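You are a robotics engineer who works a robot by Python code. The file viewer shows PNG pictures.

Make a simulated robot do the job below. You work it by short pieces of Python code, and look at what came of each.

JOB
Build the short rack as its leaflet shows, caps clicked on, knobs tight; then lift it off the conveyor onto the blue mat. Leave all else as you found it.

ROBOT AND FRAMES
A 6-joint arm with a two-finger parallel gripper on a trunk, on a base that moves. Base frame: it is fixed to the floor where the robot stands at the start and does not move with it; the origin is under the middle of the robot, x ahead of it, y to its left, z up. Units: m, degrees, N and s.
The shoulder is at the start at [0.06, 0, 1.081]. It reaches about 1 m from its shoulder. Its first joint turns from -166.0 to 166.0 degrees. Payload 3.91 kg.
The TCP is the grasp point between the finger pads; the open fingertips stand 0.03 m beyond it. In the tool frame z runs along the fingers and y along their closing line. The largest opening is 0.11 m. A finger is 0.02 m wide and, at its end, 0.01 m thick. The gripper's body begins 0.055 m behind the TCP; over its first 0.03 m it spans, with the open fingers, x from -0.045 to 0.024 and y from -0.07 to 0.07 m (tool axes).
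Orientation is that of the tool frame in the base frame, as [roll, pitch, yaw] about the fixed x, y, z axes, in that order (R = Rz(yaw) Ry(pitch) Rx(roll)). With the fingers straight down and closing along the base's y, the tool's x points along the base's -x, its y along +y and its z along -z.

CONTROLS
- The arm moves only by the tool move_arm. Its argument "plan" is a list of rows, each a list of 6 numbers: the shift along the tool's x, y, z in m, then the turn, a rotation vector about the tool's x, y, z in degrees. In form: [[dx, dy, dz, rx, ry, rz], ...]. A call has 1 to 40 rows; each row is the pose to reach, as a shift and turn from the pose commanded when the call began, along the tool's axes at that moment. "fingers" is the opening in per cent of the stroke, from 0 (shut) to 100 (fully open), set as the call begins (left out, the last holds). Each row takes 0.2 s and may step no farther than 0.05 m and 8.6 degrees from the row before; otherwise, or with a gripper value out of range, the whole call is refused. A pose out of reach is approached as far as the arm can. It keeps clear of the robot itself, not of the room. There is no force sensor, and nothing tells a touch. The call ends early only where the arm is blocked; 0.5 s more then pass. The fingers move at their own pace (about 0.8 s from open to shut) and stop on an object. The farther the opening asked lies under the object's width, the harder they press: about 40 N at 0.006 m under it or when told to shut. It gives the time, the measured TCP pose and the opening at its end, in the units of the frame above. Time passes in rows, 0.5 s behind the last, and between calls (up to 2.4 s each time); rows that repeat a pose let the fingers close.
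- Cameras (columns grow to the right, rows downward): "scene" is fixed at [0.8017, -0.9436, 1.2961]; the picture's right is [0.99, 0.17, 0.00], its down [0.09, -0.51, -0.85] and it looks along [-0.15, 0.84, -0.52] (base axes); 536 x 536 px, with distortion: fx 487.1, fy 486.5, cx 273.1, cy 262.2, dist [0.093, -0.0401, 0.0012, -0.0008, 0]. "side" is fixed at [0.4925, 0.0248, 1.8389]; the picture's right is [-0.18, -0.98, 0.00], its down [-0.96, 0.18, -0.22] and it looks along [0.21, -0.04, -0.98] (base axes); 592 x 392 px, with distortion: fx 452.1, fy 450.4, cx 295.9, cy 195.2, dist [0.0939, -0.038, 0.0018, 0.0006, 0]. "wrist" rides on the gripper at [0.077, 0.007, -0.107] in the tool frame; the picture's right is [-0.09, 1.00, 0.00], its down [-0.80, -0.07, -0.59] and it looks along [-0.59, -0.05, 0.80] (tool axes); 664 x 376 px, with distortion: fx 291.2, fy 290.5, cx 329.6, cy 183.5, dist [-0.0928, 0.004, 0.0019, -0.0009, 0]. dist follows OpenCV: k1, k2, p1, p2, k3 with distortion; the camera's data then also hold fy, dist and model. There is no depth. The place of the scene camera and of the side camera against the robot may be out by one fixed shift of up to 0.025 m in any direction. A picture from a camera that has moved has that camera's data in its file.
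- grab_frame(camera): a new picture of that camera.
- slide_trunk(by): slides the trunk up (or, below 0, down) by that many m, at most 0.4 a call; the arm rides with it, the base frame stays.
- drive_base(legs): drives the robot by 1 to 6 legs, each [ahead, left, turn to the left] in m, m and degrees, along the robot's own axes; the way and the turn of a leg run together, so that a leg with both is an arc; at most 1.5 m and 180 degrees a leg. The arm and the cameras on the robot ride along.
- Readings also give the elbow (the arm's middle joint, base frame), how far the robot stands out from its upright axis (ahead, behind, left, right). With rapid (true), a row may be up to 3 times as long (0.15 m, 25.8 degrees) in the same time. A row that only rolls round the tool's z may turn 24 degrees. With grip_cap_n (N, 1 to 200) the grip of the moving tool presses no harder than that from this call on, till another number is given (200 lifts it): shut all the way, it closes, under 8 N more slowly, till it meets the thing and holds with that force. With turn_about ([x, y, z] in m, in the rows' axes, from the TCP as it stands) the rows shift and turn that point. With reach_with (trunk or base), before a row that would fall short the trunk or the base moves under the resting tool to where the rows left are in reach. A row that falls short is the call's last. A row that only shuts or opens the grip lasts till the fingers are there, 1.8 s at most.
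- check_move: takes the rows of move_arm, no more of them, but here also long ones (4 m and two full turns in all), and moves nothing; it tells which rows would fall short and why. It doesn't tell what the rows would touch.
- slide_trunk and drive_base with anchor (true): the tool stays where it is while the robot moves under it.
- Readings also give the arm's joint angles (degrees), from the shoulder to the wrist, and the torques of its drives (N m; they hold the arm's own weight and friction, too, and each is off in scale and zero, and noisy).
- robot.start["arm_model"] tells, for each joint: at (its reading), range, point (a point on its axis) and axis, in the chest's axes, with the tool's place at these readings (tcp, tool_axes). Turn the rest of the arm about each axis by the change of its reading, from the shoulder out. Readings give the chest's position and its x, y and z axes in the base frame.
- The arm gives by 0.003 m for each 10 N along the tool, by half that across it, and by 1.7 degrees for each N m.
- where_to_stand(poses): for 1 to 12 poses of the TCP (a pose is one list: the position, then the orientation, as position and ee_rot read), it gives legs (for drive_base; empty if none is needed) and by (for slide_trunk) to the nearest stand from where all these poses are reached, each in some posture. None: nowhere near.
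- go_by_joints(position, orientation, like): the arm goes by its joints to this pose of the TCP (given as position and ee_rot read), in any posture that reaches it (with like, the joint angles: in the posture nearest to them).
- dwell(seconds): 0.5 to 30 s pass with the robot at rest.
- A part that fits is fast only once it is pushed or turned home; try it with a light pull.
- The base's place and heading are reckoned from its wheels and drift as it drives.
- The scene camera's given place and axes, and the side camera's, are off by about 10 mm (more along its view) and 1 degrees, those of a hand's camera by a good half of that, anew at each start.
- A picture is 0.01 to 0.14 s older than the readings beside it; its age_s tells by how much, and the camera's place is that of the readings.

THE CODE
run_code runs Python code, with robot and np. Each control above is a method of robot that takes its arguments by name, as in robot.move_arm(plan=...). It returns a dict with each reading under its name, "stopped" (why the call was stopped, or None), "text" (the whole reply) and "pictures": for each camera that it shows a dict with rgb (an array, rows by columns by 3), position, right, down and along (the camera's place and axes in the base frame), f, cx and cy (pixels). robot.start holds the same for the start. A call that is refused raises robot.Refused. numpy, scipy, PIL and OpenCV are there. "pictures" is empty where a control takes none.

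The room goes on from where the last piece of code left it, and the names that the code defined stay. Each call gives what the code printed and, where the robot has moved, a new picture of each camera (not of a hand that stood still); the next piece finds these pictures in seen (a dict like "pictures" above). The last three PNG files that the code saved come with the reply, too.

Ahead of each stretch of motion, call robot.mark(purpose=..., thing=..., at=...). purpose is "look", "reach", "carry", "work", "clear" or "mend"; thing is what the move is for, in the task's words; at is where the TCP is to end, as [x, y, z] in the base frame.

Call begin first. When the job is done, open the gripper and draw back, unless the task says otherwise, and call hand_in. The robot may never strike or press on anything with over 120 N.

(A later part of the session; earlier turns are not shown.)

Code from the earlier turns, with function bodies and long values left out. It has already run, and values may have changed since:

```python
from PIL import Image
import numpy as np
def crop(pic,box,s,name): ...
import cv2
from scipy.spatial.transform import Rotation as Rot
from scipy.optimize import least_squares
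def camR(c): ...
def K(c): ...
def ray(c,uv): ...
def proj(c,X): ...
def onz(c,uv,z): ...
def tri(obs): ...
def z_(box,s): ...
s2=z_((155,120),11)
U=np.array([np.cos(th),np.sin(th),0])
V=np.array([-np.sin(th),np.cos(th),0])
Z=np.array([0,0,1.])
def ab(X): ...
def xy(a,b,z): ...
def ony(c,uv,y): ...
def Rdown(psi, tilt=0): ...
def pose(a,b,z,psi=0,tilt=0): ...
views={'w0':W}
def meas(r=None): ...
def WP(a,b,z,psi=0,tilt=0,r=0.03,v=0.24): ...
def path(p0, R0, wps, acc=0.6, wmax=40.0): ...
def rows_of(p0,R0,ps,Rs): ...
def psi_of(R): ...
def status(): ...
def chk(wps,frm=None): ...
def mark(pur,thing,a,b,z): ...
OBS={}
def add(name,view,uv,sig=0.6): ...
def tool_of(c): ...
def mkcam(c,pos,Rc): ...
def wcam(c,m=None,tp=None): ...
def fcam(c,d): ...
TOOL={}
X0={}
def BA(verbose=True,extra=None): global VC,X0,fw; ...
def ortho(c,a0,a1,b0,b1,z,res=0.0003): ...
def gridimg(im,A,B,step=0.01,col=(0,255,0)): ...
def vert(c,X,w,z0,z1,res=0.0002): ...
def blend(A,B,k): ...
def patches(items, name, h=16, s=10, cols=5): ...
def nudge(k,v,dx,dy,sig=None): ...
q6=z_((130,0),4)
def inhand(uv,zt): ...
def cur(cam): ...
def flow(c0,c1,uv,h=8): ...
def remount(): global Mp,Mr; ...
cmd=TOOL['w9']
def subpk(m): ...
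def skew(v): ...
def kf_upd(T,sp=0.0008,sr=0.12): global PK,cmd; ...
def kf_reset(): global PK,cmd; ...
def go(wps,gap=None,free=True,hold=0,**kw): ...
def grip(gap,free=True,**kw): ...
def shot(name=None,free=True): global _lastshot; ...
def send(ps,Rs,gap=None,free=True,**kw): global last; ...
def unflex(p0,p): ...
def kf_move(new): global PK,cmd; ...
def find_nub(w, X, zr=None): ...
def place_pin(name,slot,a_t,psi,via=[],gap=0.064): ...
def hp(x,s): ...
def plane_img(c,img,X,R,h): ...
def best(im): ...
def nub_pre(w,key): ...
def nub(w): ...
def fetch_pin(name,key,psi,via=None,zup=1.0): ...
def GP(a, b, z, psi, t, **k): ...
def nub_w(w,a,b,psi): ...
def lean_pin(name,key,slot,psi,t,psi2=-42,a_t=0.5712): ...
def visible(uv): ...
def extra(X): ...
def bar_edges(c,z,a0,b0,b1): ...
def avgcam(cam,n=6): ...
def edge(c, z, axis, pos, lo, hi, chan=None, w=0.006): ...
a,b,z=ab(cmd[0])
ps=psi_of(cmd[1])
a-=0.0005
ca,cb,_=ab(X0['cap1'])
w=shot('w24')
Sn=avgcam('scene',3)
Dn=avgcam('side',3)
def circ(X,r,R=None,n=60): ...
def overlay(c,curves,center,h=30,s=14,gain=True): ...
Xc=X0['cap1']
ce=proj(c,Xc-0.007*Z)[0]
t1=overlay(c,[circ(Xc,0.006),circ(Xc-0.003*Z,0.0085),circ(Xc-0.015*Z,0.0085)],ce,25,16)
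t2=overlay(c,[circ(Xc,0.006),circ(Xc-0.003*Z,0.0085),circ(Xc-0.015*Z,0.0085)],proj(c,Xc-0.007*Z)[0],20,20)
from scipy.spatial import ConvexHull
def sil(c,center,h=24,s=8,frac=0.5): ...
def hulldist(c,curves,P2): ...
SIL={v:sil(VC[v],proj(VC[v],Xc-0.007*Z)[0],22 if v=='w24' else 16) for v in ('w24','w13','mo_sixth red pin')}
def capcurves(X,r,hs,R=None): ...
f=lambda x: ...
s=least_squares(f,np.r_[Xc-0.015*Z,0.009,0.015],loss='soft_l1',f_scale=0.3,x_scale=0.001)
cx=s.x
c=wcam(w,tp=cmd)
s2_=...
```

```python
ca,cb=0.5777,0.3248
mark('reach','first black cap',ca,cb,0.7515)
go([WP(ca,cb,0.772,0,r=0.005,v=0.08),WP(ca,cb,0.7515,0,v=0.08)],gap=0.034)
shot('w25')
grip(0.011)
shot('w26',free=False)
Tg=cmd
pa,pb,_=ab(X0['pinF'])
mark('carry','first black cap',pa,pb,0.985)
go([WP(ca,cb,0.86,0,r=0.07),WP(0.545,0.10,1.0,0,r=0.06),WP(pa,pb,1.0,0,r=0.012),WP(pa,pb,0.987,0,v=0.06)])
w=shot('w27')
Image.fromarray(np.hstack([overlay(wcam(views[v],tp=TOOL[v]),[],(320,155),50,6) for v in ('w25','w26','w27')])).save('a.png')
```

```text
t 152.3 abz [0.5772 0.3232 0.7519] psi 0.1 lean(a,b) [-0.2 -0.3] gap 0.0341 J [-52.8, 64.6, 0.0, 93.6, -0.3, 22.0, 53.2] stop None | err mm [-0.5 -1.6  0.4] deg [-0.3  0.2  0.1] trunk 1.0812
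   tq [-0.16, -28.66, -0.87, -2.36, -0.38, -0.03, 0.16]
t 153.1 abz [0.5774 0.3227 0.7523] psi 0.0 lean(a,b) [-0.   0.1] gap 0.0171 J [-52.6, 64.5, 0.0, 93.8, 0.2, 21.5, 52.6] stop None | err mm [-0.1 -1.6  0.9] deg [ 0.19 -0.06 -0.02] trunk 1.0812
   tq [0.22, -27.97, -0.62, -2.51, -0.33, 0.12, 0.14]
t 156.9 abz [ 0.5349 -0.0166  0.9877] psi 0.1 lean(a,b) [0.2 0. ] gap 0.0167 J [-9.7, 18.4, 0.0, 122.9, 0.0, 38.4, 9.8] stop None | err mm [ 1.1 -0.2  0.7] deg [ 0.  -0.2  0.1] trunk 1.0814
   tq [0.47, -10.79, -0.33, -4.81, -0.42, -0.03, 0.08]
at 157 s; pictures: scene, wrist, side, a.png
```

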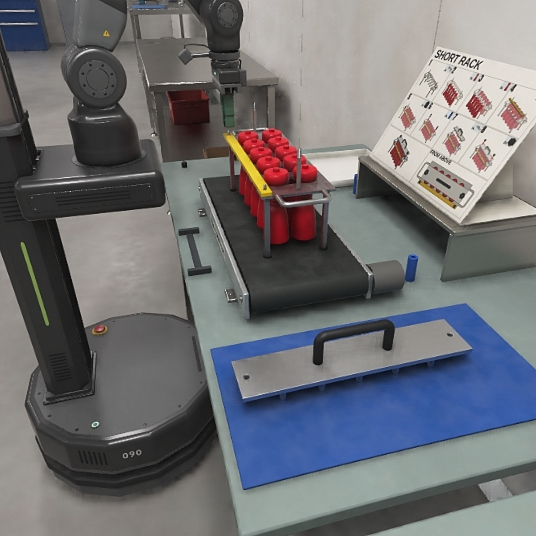

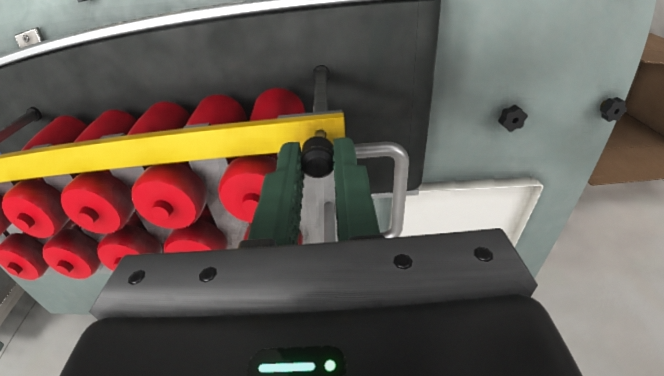

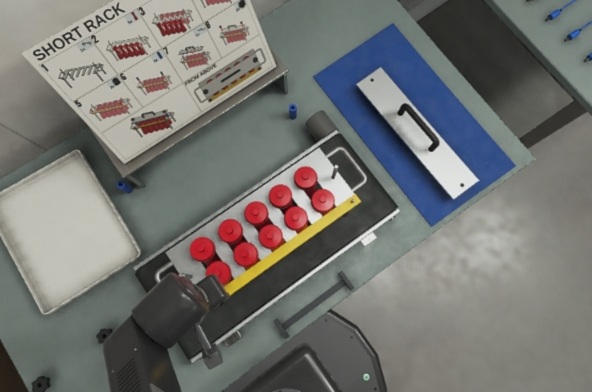

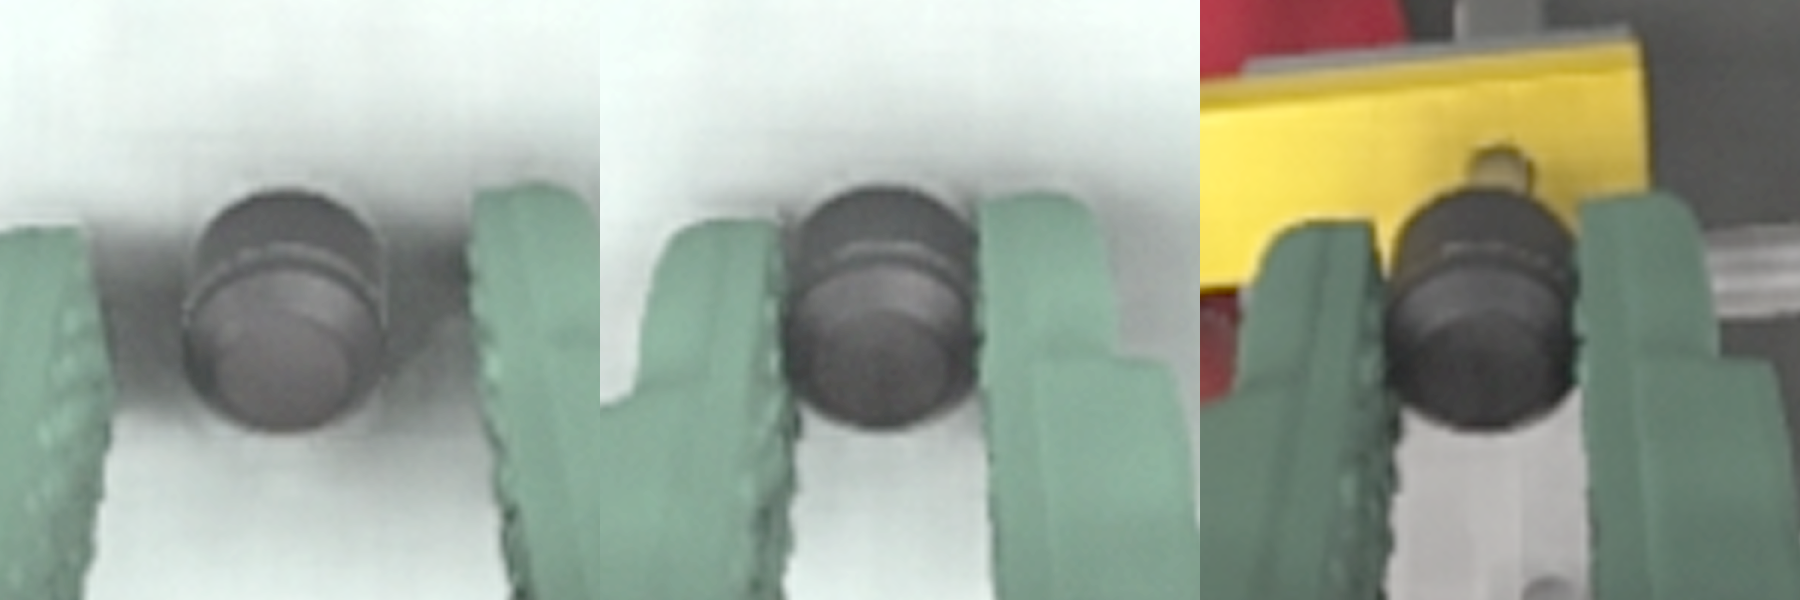

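```python
def avgwrist(name,n=4):
    L=[robot.grab_frame(camera='wrist')['pictures']['wrist'] for _ in range(n)]; c=dict(L[0]); c['rgb']=np.mean([l['rgb'] for l in L],0).round().astype(np.uint8); views[name]=c; TOOL[name]=cmd; return c
w=avgwrist('w27')
I3=(np.zeros(3),Rot.identity())
ct=wcam(views['w25'],tp=I3); P2=sil(ct,(317.5,157),26)
fit=least_squares(lambda x:hulldist(ct,[circ(np.r_[x[:2],0.0337],x[2]),circ(np.r_[x[:2],0.0337-x[3]],x[2])],P2),[0,0,0.009,0.0135],loss='soft_l1',f_scale=0.3,x_scale=0.001); print(fit.x,np.median(np.abs(fit.fun)))
sh=flow(views['w25'],w,(317.5,160),10); print('shift since open view',sh)
capT=np.r_[fit.x[:2],0.0337]; capT=onz(ct,proj(ct,capT-[0,0,0.012])[0]+sh,0.0217)+[0,0,0.012]; print('cap bottom in tool',capT)
c=wcam(w,tp=cmd); Xb=cmd[0]+cmd[1].apply(capT); print('cap bottom world',ab(Xb))
pf=X0['pinF'].copy(); ph=pf.copy(); ph[2]=0.9332
def seg(P,Q,n=40): return P+(Q-P)*np.linspace(0,1,n)[:,None]
c3=X0['rackc3']
t=overlay(c,[circ(ph,0.0038),np.vstack([circ(Xb,fit.x[2]),circ(Xb+fit.x[3]*Z,fit.x[2])]),np.vstack([seg(c3,c3-0.04*V),seg(c3,c3+0.04*U)]),np.vstack([circ(ph,0.003),circ(ph+0.007*Z,0.003)])],(325,145),38,14)
Image.fromarray(t).save('a.png')
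print('plate left',edge(c,0.9252,'b',-0.0016,0.562,0.59,w=0.003))
```

```text
[-0.0059 -0.0006  0.0151  0.    ] 1.729388439320232
shift since open view [-2.131  -1.7368]
cap bottom in tool [-0.0046 -0.0016  0.0337]
cap bottom world [ 0.5394 -0.0182  0.9536]
plate left -0.00289838383084746
at 157 s; pictures: a.png
```

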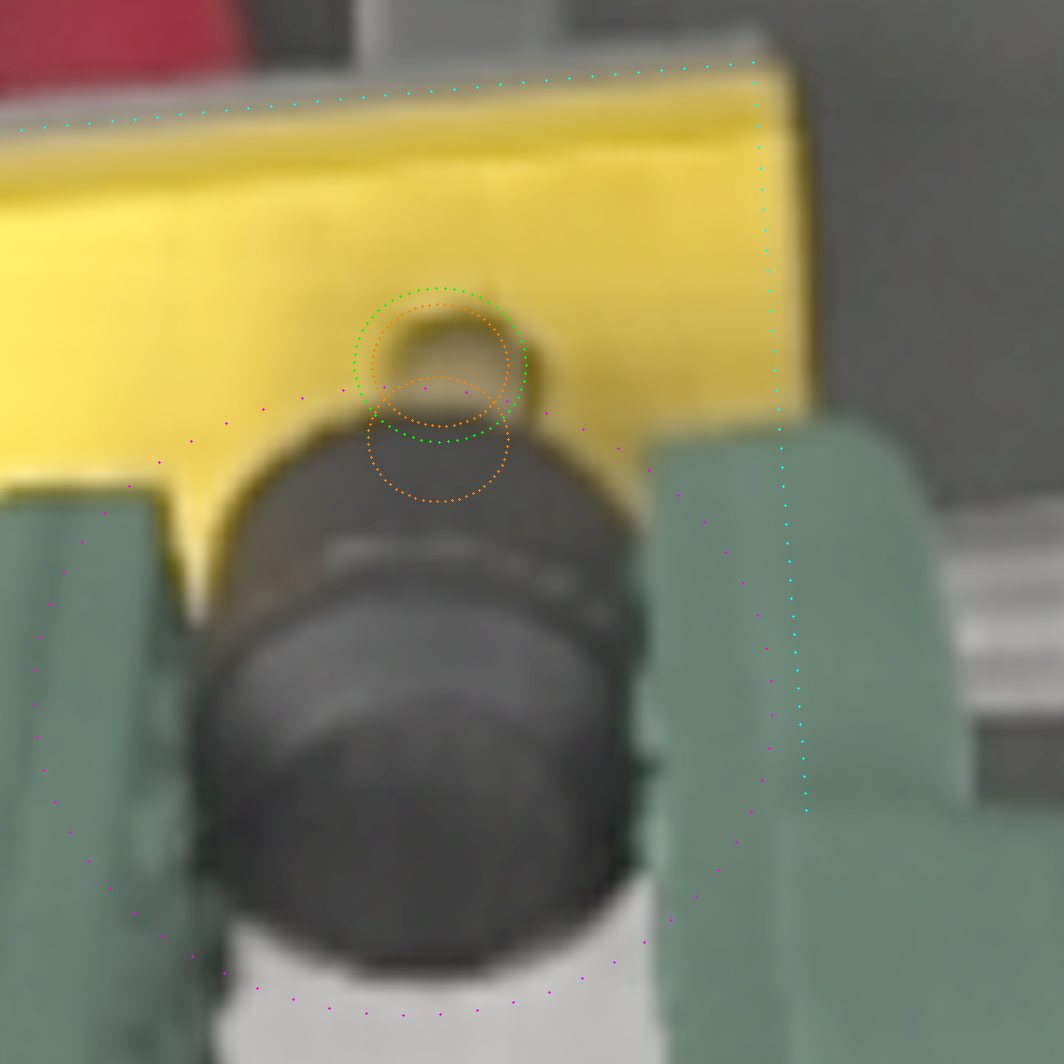

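```python
def ov(center,h,s): return lambda x,y:(center[0]+(x+0.5-h*s)/s,center[1]+(y+0.5-h*s)/s)
o=ov((325,145),38,14)
P2=np.array([o(*p) for p in [(440,410),(330,428),(260,478),(220,550),(560,462),(620,520),(430,980),(300,950),(240,915),(570,945),(630,890),(192,760),(647,740)]])
ct=wcam(w,tp=I3)
fit=least_squares(lambda x:hulldist(ct,[circ(np.r_[x[:2],0.0337],x[2]),circ(np.r_[x[:2],0.0337-x[3]],x[2])],P2),[0,0,0.009,0.0135],x_scale=0.001); print(fit.x,np.round(fit.fun,1))
capT=np.r_[fit.x[:2],0.0337]; Xb=cmd[0]+cmd[1].apply(capT); print('cap',ab(Xb))
print('pin',ab(onz(c,o(460,383),0.9332)),'hole',ab(onz(c,o(464,381),0.9332)),'bar end',ab(onz(c,o(808,300),0.9332)),'bar front',ab(onz(c,o(500,158),0.9332)))
print('leg',ab(onz(c,o(460,20),0.90)))
print('cmd',ab(cmd[0]),'readings',ab(meas()[0]),ab(tool_of(w)[0]))
Sn=avgcam('scene',4); Image.fromarray(overlay(Sn,[seg(X0['pinF']-0.01*Z,X0['pinF']+0.06*Z),seg(cmd[0]+cmd[1].apply([0.01,-0.018,0]),cmd[0]+cmd[1].apply([0.01,-0.018,0.03])),seg(cmd[0]+cmd[1].apply([-0.01,-0.018,0]),cmd[0]+cmd[1].apply([-0.01,-0.018,0.03]))],proj(Sn,X0['pinF']+0.015*Z)[0],20,20)).save('a.png')
```

```text
[ 0.0007 -0.0001  0.0086  0.0144] [ 0.2  0.2  0.1 -0.1 -0.5 -0.  -0.4 -0.3  0.2  0.2  0.5  0.  -0.2]
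cap [ 0.5341 -0.0166  0.9536]
pin [ 0.5348 -0.0155  0.9332] hole [ 0.5347 -0.0154  0.9332] bar end [0.5322 0.0001 0.9332] bar front [ 0.5242 -0.0127  0.9332]
leg [ 0.5312 -0.0155  0.9   ]
cmd [ 0.5347 -0.0166  0.9873] readings [ 0.5349 -0.0166  0.9877] [ 0.535  -0.0167  0.9868]
at 157 s; pictures: a.png
```

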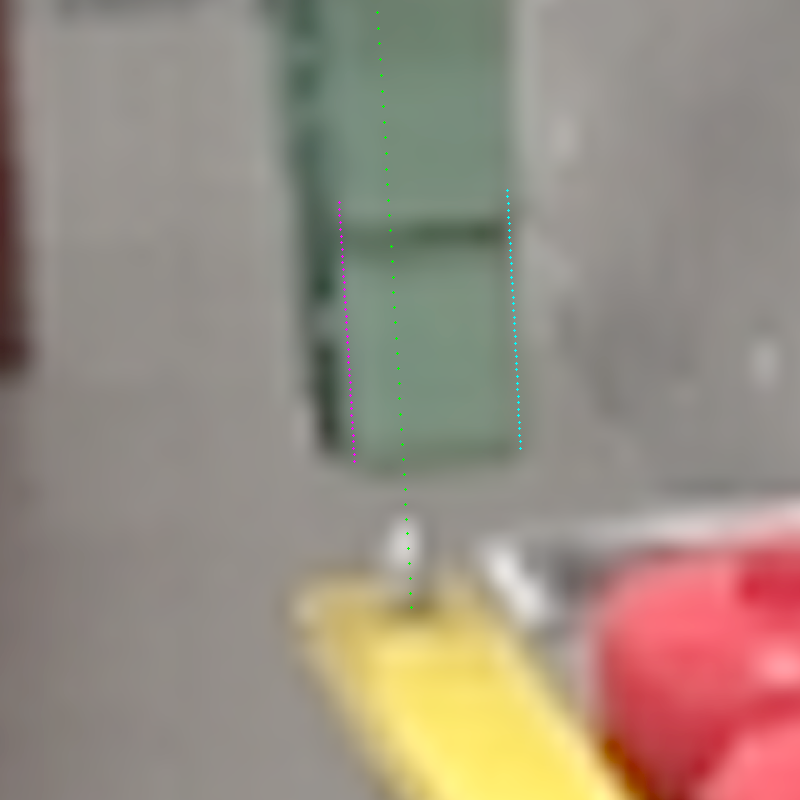

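```python
a,b,z=ab(cmd[0]); a+=0.0002; b+=0.001
mark('work','first black cap',a,b,0.967)
go([WP(a,b,0.982,0,r=0.002,v=0.03),WP(a,b,0.968,0,v=0.03)],free=False)
w=avgwrist('w28'); print(ab(tool_of(w)[0]))
Image.fromarray(np.hstack([overlay(wcam(views[v]),[],(320,155),50,8) for v in ('w27','w28')])).save('a.png')
```

```text
t 158.1 abz [ 0.5361 -0.015   0.9672] psi 0.1 lean(a,b) [0.2 0. ] gap 0.0167 J [-10.0, 21.8, 0.0, 123.9, -0.2, 34.0, 10.2] stop None | err mm [ 1.1  0.6 -0.8] deg [ 0.  -0.2  0.1] trunk 1.0815
   tq [-0.26, -12.82, -0.62, -3.84, -0.22, 0.43, 0.13]
[ 0.5357 -0.015   0.9671]
at 158 s; pictures: scene, wrist, side, a.png
```

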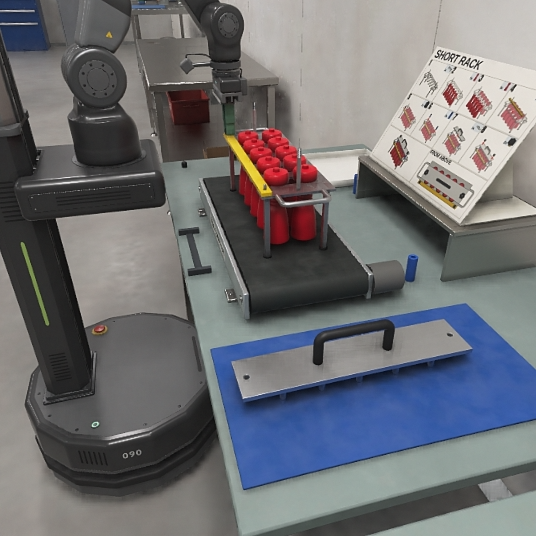

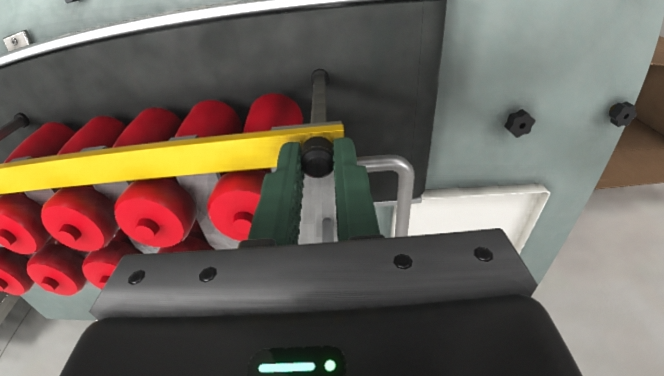

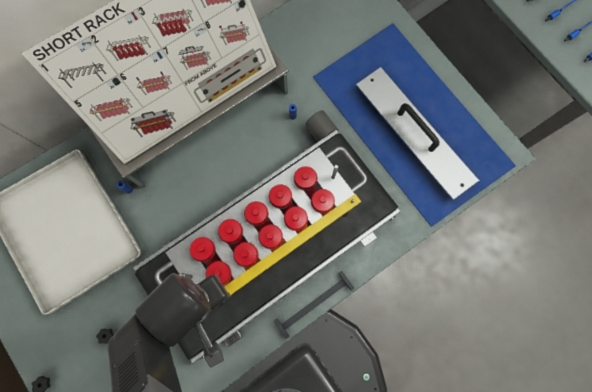

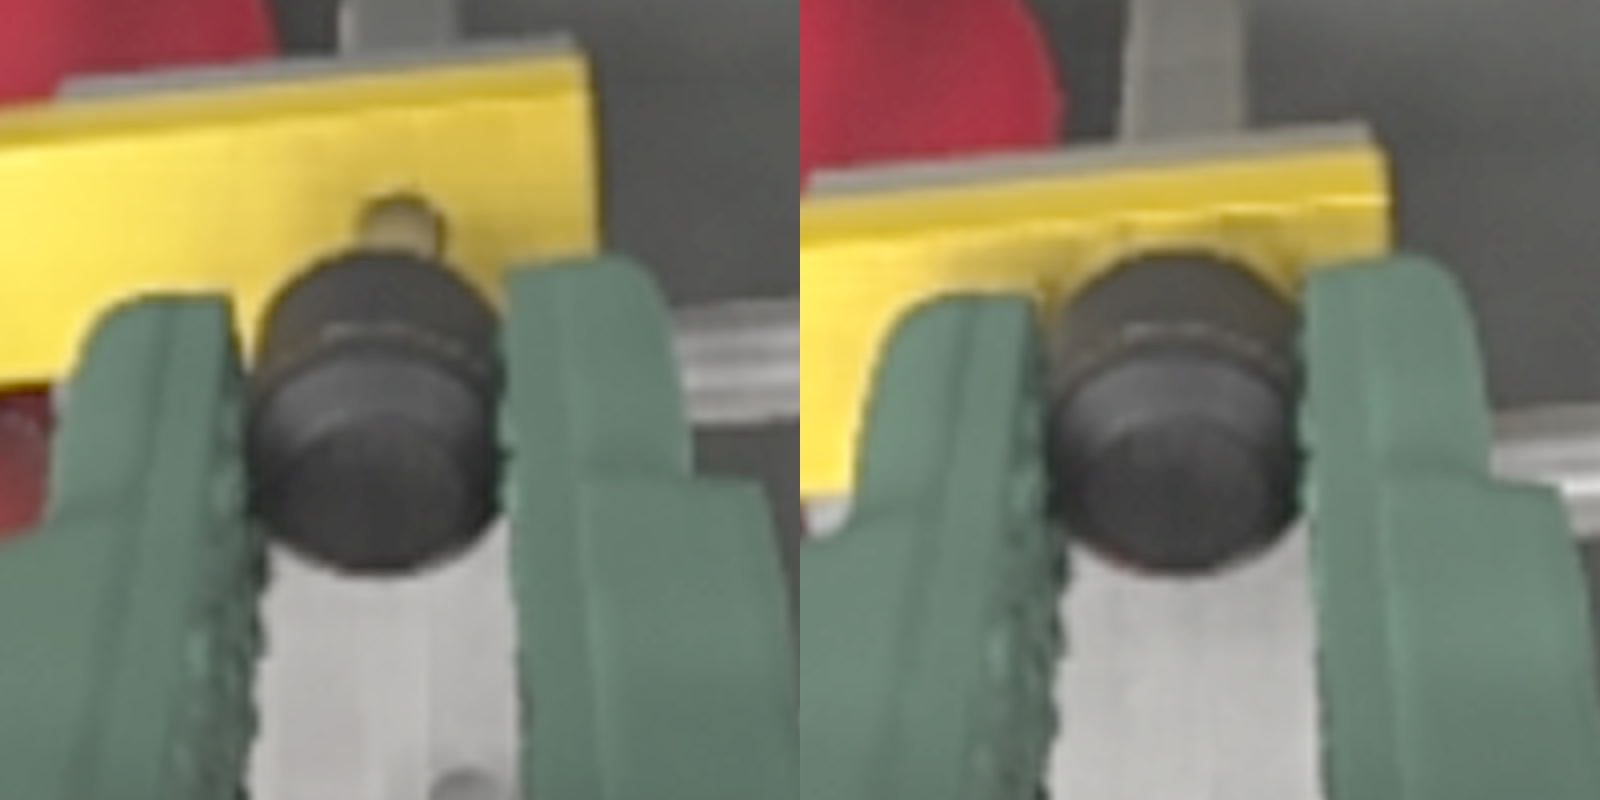

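```python
def lk(w0,w1,pts,h=6):
    a_=cv2.cvtColor(w0['rgb'],cv2.COLOR_RGB2GRAY);b_=cv2.cvtColor(w1['rgb'],cv2.COLOR_RGB2GRAY)
    p,st,e=cv2.calcOpticalFlowPyrLK(a_,b_,np.float32(pts),None,winSize=(2*h+1,2*h+1),maxLevel=2); return np.round(p-np.float32(pts),2)
a,b,z=ab(cmd[0])
mark('work','first black cap',a,b,0.958)
go([WP(a,b,0.958,0,v=0.02)],free=False)
w1=avgwrist('w29'); print(ab(tool_of(w1)[0]),lk(views['w28'],w1,[(343,123),(407,160),(317.5,168),(146,226)]))
go([WP(a,b,0.9695,0,v=0.03)],free=False)
w2=avgwrist('w30'); print(ab(tool_of(w2)[0]),lk(views['w28'],w2,[(343,123),(407,160),(317.5,168),(146,226)]))
Image.fromarray(np.hstack([overlay(wcam(views[v]),[],(320,150),36,8) for v in ('w28','w29','w30')])).save('a.png')
```

```text
t 158.8 abz [ 0.5367 -0.0167  0.9665] psi 0.1 lean(a,b) [ 0.4 -0.1] gap 0.0167 J [-10.1, 22.2, 0.0, 123.9, -0.4, 33.5, 10.5] stop None | err mm [ 1.7 -1.2  8.5] deg [-0.1 -0.4  0.1] trunk 1.0812
   tq [-0.54, -3.1, -0.7, -0.73, 1.07, -0.15, 0.05]
[ 0.5369 -0.015   0.9675] [[ 0.71  0.35]
 [ 1.15  0.52]
 [ 0.09  0.06]
 [-0.23  0.73]]
t 159.5 abz [ 0.5368 -0.0168  0.9666] psi 0.1 lean(a,b) [0.2 0. ] gap 0.0166 J [-10.0, 21.9, 0.0, 123.9, -0.2, 34.0, 10.4] stop None | err mm [ 1.8 -1.2 -2.9] deg [ 0.  -0.2  0.1] trunk 1.0801
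   tq [-0.54, -13.63, -0.75, -5.0, -0.17, -0.03, 0.14]
[ 0.5348 -0.0151  0.9676] [[ 0.64  0.02]
 [ 1.31  0.55]
 [-0.36  0.34]
 [-0.32  0.91]]
at 159 s; pictures: scene, wrist, side, a.png
```

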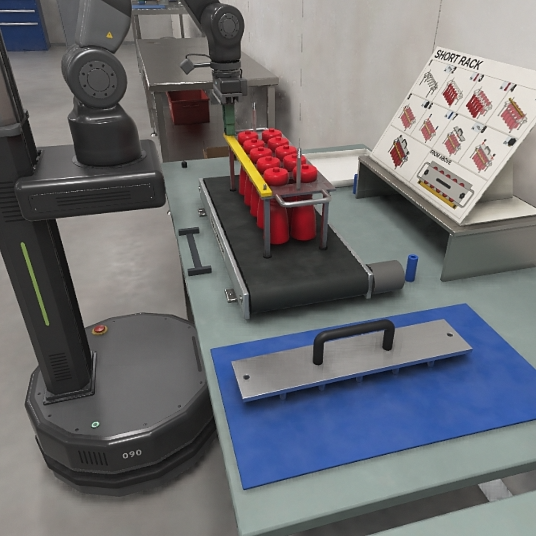

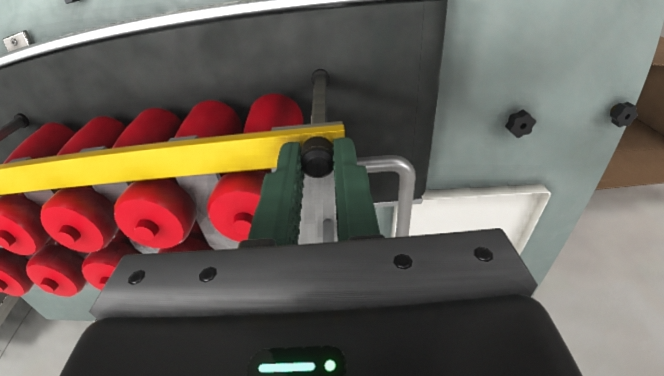

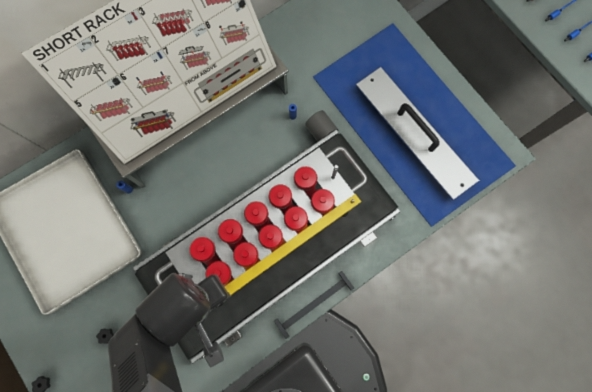

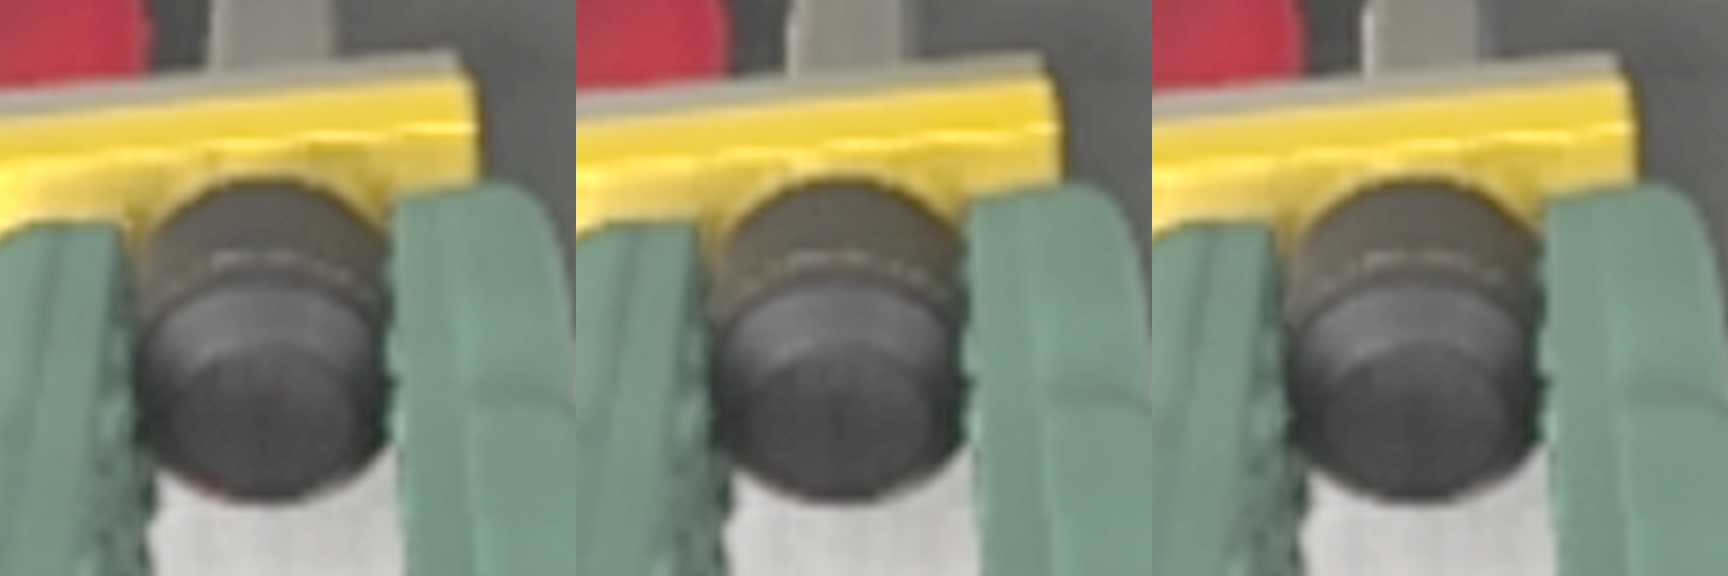

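```python
go([WP(a,b,0.9718,0,v=0.02)],free=False)
w3=avgwrist('w31'); print(ab(tool_of(w3)[0]),lk(views['w30'],w3,[(343,123),(407,160),(317.5,168),(146,226),(519,124),(319,75)]))
Image.fromarray(np.hstack([overlay(wcam(views[v]),[],(320,150),36,8) for v in ('w30','w31')])).save('a.png')
```

```text
t 160.0 abz [ 0.5361 -0.0153  0.9714] psi 0.2 lean(a,b) [0.2 0. ] gap 0.0166 J [-10.1, 21.2, 0.0, 123.6, -0.2, 35.1, 10.4] stop None | err mm [ 1.2  0.3 -0.4] deg [ 0.  -0.2  0.2] trunk 1.0807
   tq [-0.32, -13.32, -0.3, -5.01, -0.2, 0.02, 0.12]
[ 0.5355 -0.0138  0.9716] [[-1.62 -3.22]
 [-3.44 -4.35]
 [ 0.12 -1.88]
 [ 2.07 -5.8 ]
 [-2.34 -1.38]
 [-0.81 -1.32]]
at 160 s; pictures: scene, wrist, side, a.png
```

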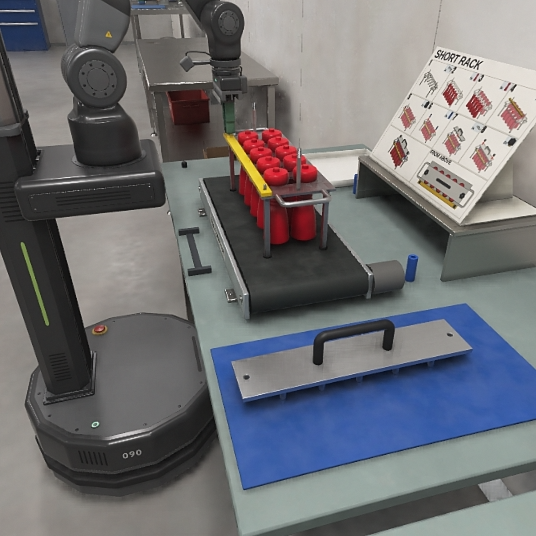

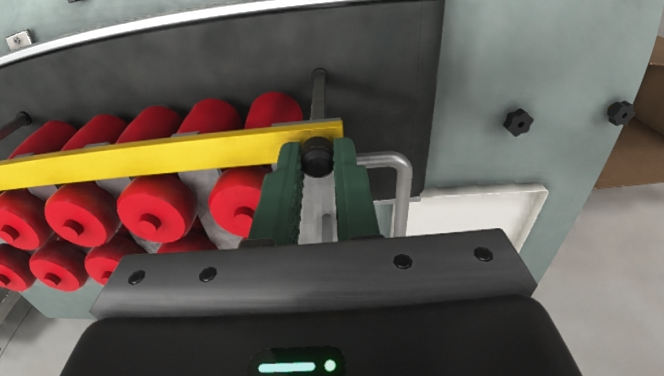

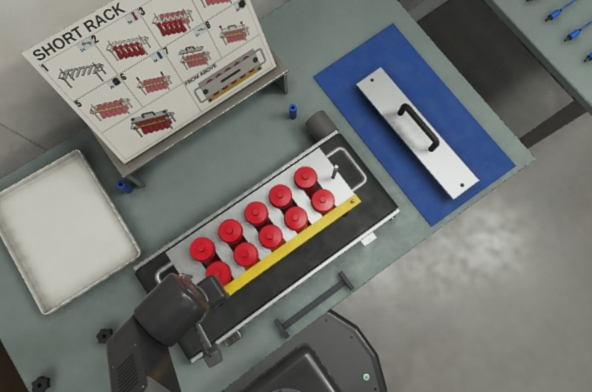

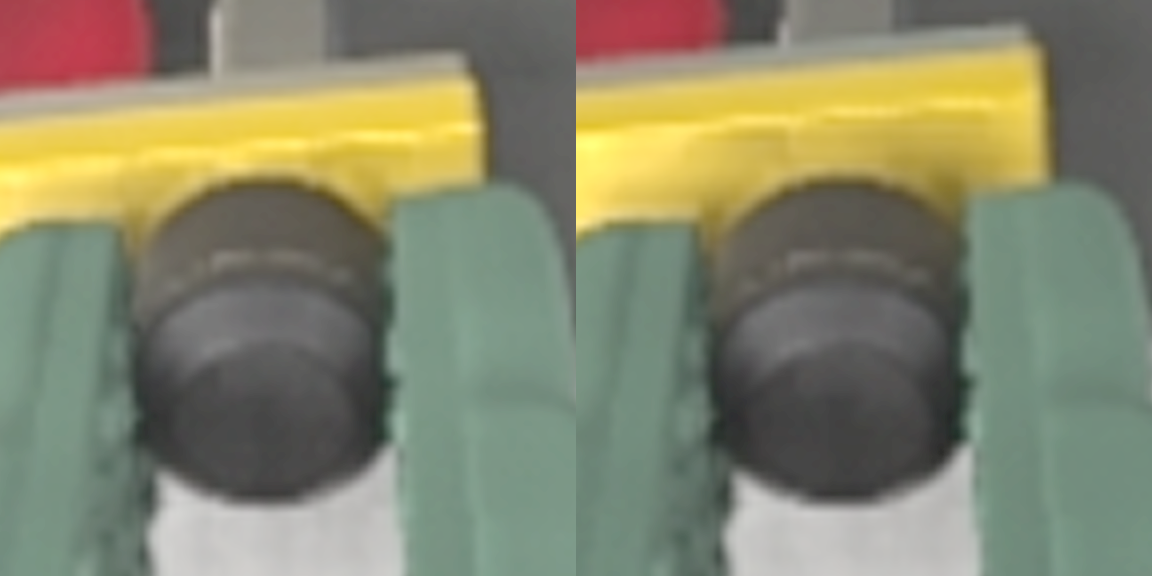

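```python
kf_upd(meas()); kf_upd(tool_of(w3),0.001,0.15)
a,b,z=ab(cmd[0]); b-=0.001; print(a,b,z)
mark('mend','first black cap',a,b,0.985)
go([WP(a,b,0.986,0,v=0.04)])
mark('work','first black cap',a,b,0.956)
go([WP(a,b,0.968,0,r=0.001,v=0.035),WP(a,b,0.956,0,v=0.02)],free=False,hold=1)
w1=avgwrist('w32'); PT=[(343,123),(407,160),(146,226),(519,124)]; print(ab(tool_of(w1)[0]),lk(views['w29'],w1,PT))
go([WP(a,b,0.9688,0,v=0.03)],free=False,hold=2)
w2=avgwrist('w33'); print(ab(tool_of(w2)[0]),lk(w1,w2,PT))
Image.fromarray(np.hstack([overlay(wcam(views[v]),[],(320,150),36,8) for v in ('w29','w32','w33')])).save('a.png')
```

```text
0.5354272086397858 -0.01613406045999495 0.9716428416501532
t 160.8 abz [ 0.5361 -0.0152  0.9861] psi 0.1 lean(a,b) [0.2 0.1] gap 0.0166 J [-10.0, 18.5, 0.0, 122.8, 0.0, 38.4, 10.1] stop None | err mm [0.6 0.9 0.1] deg [ 0.1 -0.2  0.1] trunk 1.0807
   tq [0.36, -10.94, -0.55, -5.01, -0.5, 0.23, 0.07]
t 162.3 abz [ 0.536  -0.0155  0.9655] psi 0.1 lean(a,b) [0.4 0. ] gap 0.0167 J [-9.9, 22.3, 0.0, 123.9, -0.2, 33.3, 10.2] stop None | err mm [0.6 0.6 9.5] deg [ 0.  -0.4  0.1] trunk 1.081
   tq [-0.37, -3.11, -0.39, 1.01, 0.66, 0.01, 0.13]
[ 0.5348 -0.014   0.9656] [[ 0.16 -0.05]
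 [ 0.42  0.21]
 [-0.23  0.67]
 [-0.25 -0.19]]
t 163.5 abz [ 0.5354 -0.0156  0.9697] psi 0.1 lean(a,b) [0.3 0. ] gap 0.0166 J [-10.0, 21.5, 0.0, 123.9, -0.2, 34.1, 10.2] stop None | err mm [0.  0.5 0.9] deg [ 0.  -0.3  0.1] trunk 1.0807
   tq [0.34, -11.5, -0.63, -3.64, -0.12, 0.52, 0.13]
[ 0.5346 -0.0155  0.9692] [[-0.69 -0.81]
 [-1.9  -1.82]
 [ 2.06 -2.48]
 [-1.46 -0.32]]
at 164 s; pictures: scene, wrist, side, a.png
```

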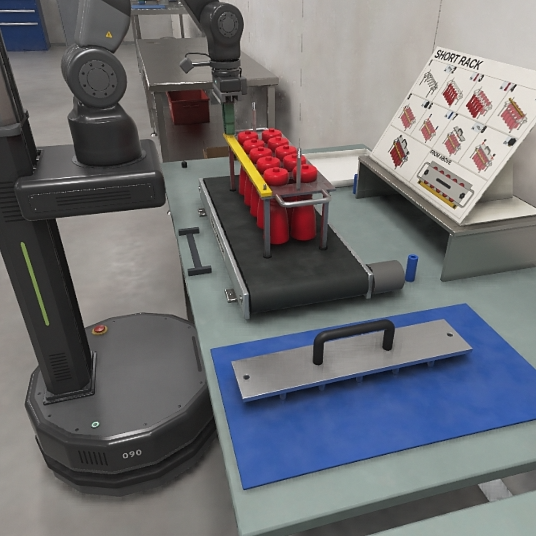

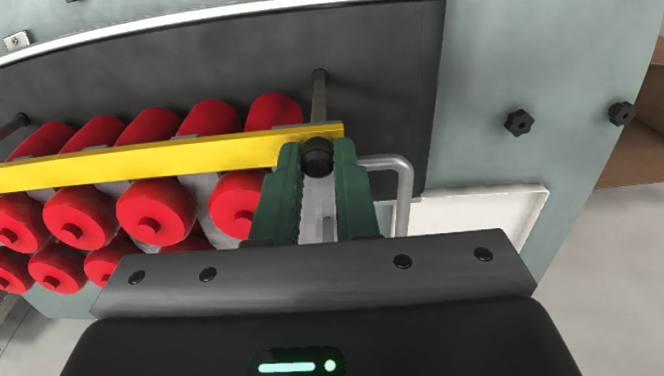

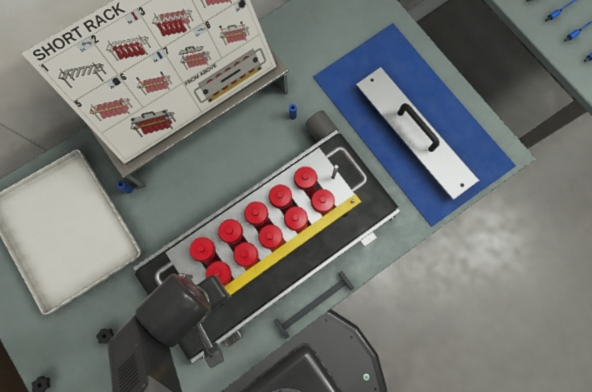

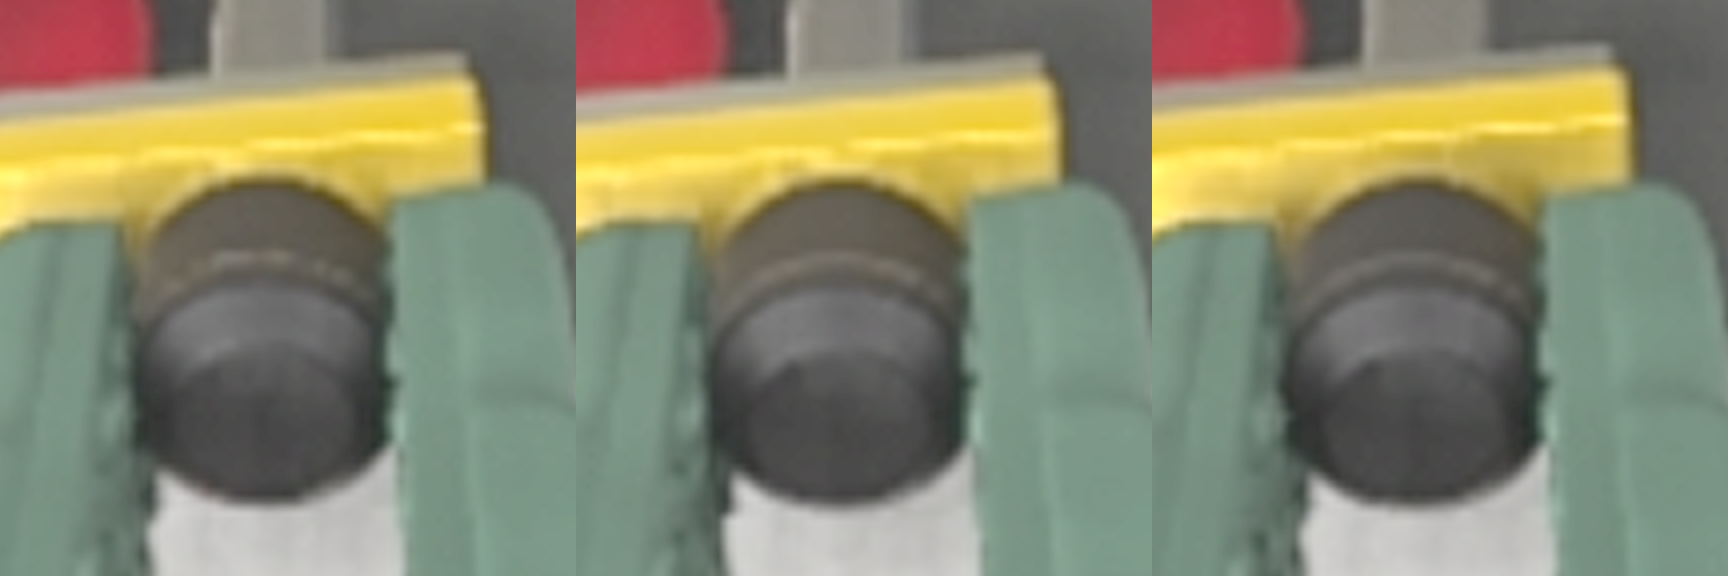

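```python
a,b,z=ab(cmd[0]); b-=0.0005; a+=0.0002
mark('mend','first black cap',a,b,0.984)
go([WP(a,b,0.984,0,v=0.04)])
mark('work','first black cap',a,b,0.949)
go([WP(a,b,0.968,0,r=0.001,v=0.04),WP(a,b,0.949,0,v=0.03)],free=False,hold=2)
w1=avgwrist('w34'); print(ab(tool_of(w1)[0]),lk(views['w32'],w1,PT+[(317.5,168)]))
Image.fromarray(np.hstack([overlay(wcam(views[v]),[],(320,150),36,11) for v in ('w32','w34')])).save('a.png')
```

```text
t 164.6 abz [ 0.5347 -0.0154  0.9832] psi 0.1 lean(a,b) [0.3 0. ] gap 0.0166 J [-10.0, 18.9, 0.0, 123.1, 0.0, 37.7, 10.1] stop None | err mm [-1.   1.3 -0.8] deg [ 0.  -0.3  0.1] trunk 1.0807
   tq [-0.15, -11.69, -0.67, -4.98, -0.55, 0.21, 0.13]
t 166.3 abz [ 0.5371 -0.017   0.9644] psi 0.2 lean(a,b) [0.5 0. ] gap 0.0166 J [-9.7, 22.7, 0.0, 123.8, 0.0, 33.1, 9.8] stop None | err mm [ 1.5 -0.3 15.4] deg [ 0.  -0.5  0.2] trunk 1.0809
   tq [0.29, 2.07, -0.57, 2.63, 0.84, -0.23, 0.16]
[ 0.5353 -0.0158  0.9646] [[ 0.17  1.18]
 [-0.01  1.03]
 [-1.6   1.74]
 [ 0.29  0.71]
 [-6.02 -1.04]]
at 166 s; pictures: scene, wrist, side, a.png
```

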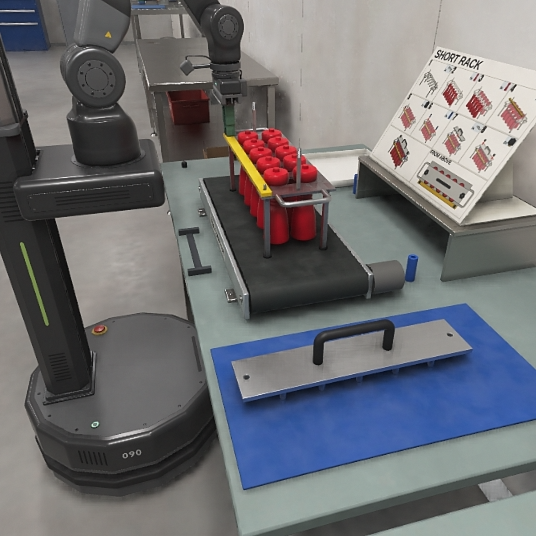

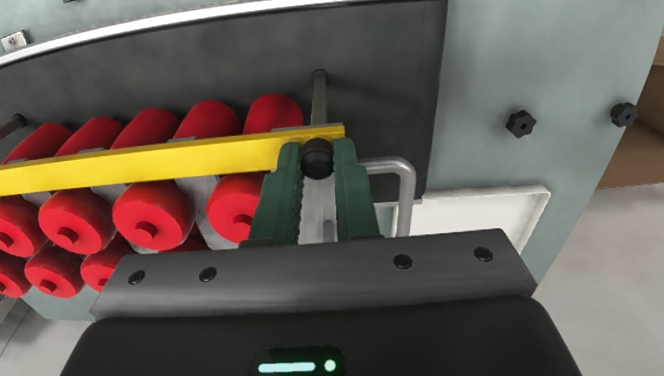

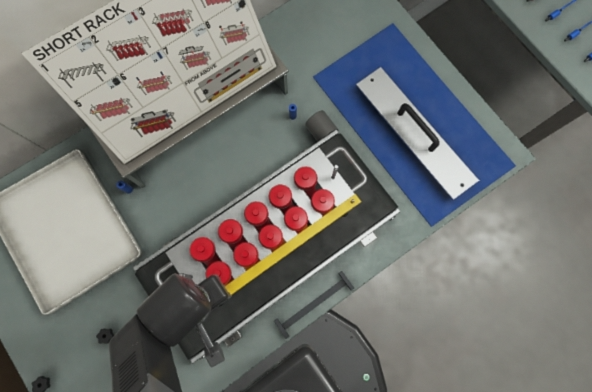

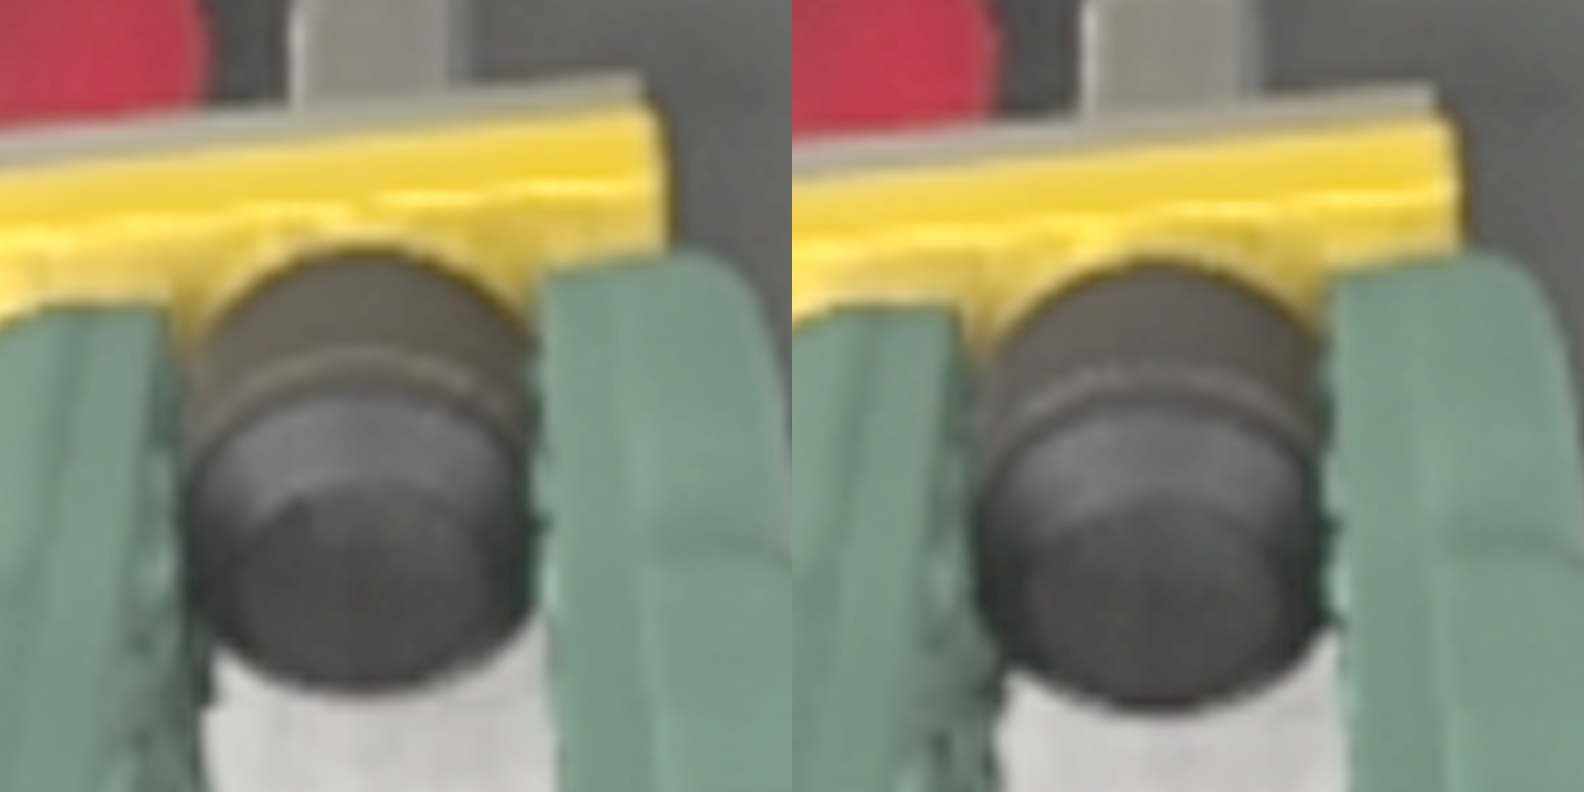

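```python
go([WP(a,b,0.9668,0,v=0.04)],free=False,hold=2)
w2=avgwrist('w35'); print(ab(tool_of(w2)[0]),lk(w1,w2,PT))
def prof(c,u0=315,u1=321,v0=118,v1=182):
    f=c['rgb'][v0:v1,u0:u1].astype(float).mean(1); y=f[:,0]; g=np.gradient(y); out=[]
    for i in range(1,len(g)-1):
        if abs(g[i])>9 and abs(g[i])>=abs(g[i-1]) and abs(g[i])>abs(g[i+1]):
            a_,b_,c_=np.abs(g[i-1:i+2]); out.append((round(v0+i+0.5*(a_-c_)/(a_-2*b_+c_),2),int(g[i])))
    return [(float(x),y_) for x,y_ in out]
for v in ('w28','w29','w30','w31','w32','w33','w34','w35'): print(v,prof(views[v]))
Image.fromarray(np.hstack([overlay(wcam(views[v]),[],(320,150),36,11) for v in ('w34','w35')])).save('a.png')
```

```text
t 167.6 abz [ 0.5358 -0.0156  0.9682] psi 0.2 lean(a,b) [ 0.3 -0.1] gap 0.0166 J [-9.8, 22.0, 0.0, 123.8, -0.1, 33.9, 10.0] stop None | err mm [0.1 1.  1.4] deg [-0.1 -0.3  0.2] trunk 1.081
   tq [0.64, -12.36, -0.45, -4.72, -0.44, -0.04, 0.09]
[ 0.5351 -0.0144  0.9683] [[-0.46 -2.4 ]
 [-1.07 -2.59]
 [ 2.23 -2.66]
 [-0.86 -0.55]]
w28 [(125.89, 27), (131.09, 11), (133.18, -22), (135.96, -43), (177.21, 41)]
w29 [(123.24, 9), (126.12, 30), (131.01, 13), (133.37, -17), (135.92, -47), (177.19, 41)]
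w30 [(123.1, 13), (126.17, 27), (131.03, 14), (133.4, -17), (135.94, -49), (177.19, 43)]
w31 [(122.06, 27), (127.04, 11), (129.04, -16), (135.95, -38), (177.17, 45)]
w32 [(123.38, 11), (126.24, 28), (136.04, -57), (177.62, 35)]
w33 [(125.04, 33), (130.23, 13), (132.04, -30), (136.07, -39), (177.6, 35)]
w34 [(124.18, 11), (127.3, 27), (137.12, -43), (179.28, 40)]
w35 [(122.1, 12), (125.1, 29), (130.0, 15), (132.19, -27), (137.23, -40), (179.3, 44)]
at 168 s; pictures: scene, wrist, side, a.png
```

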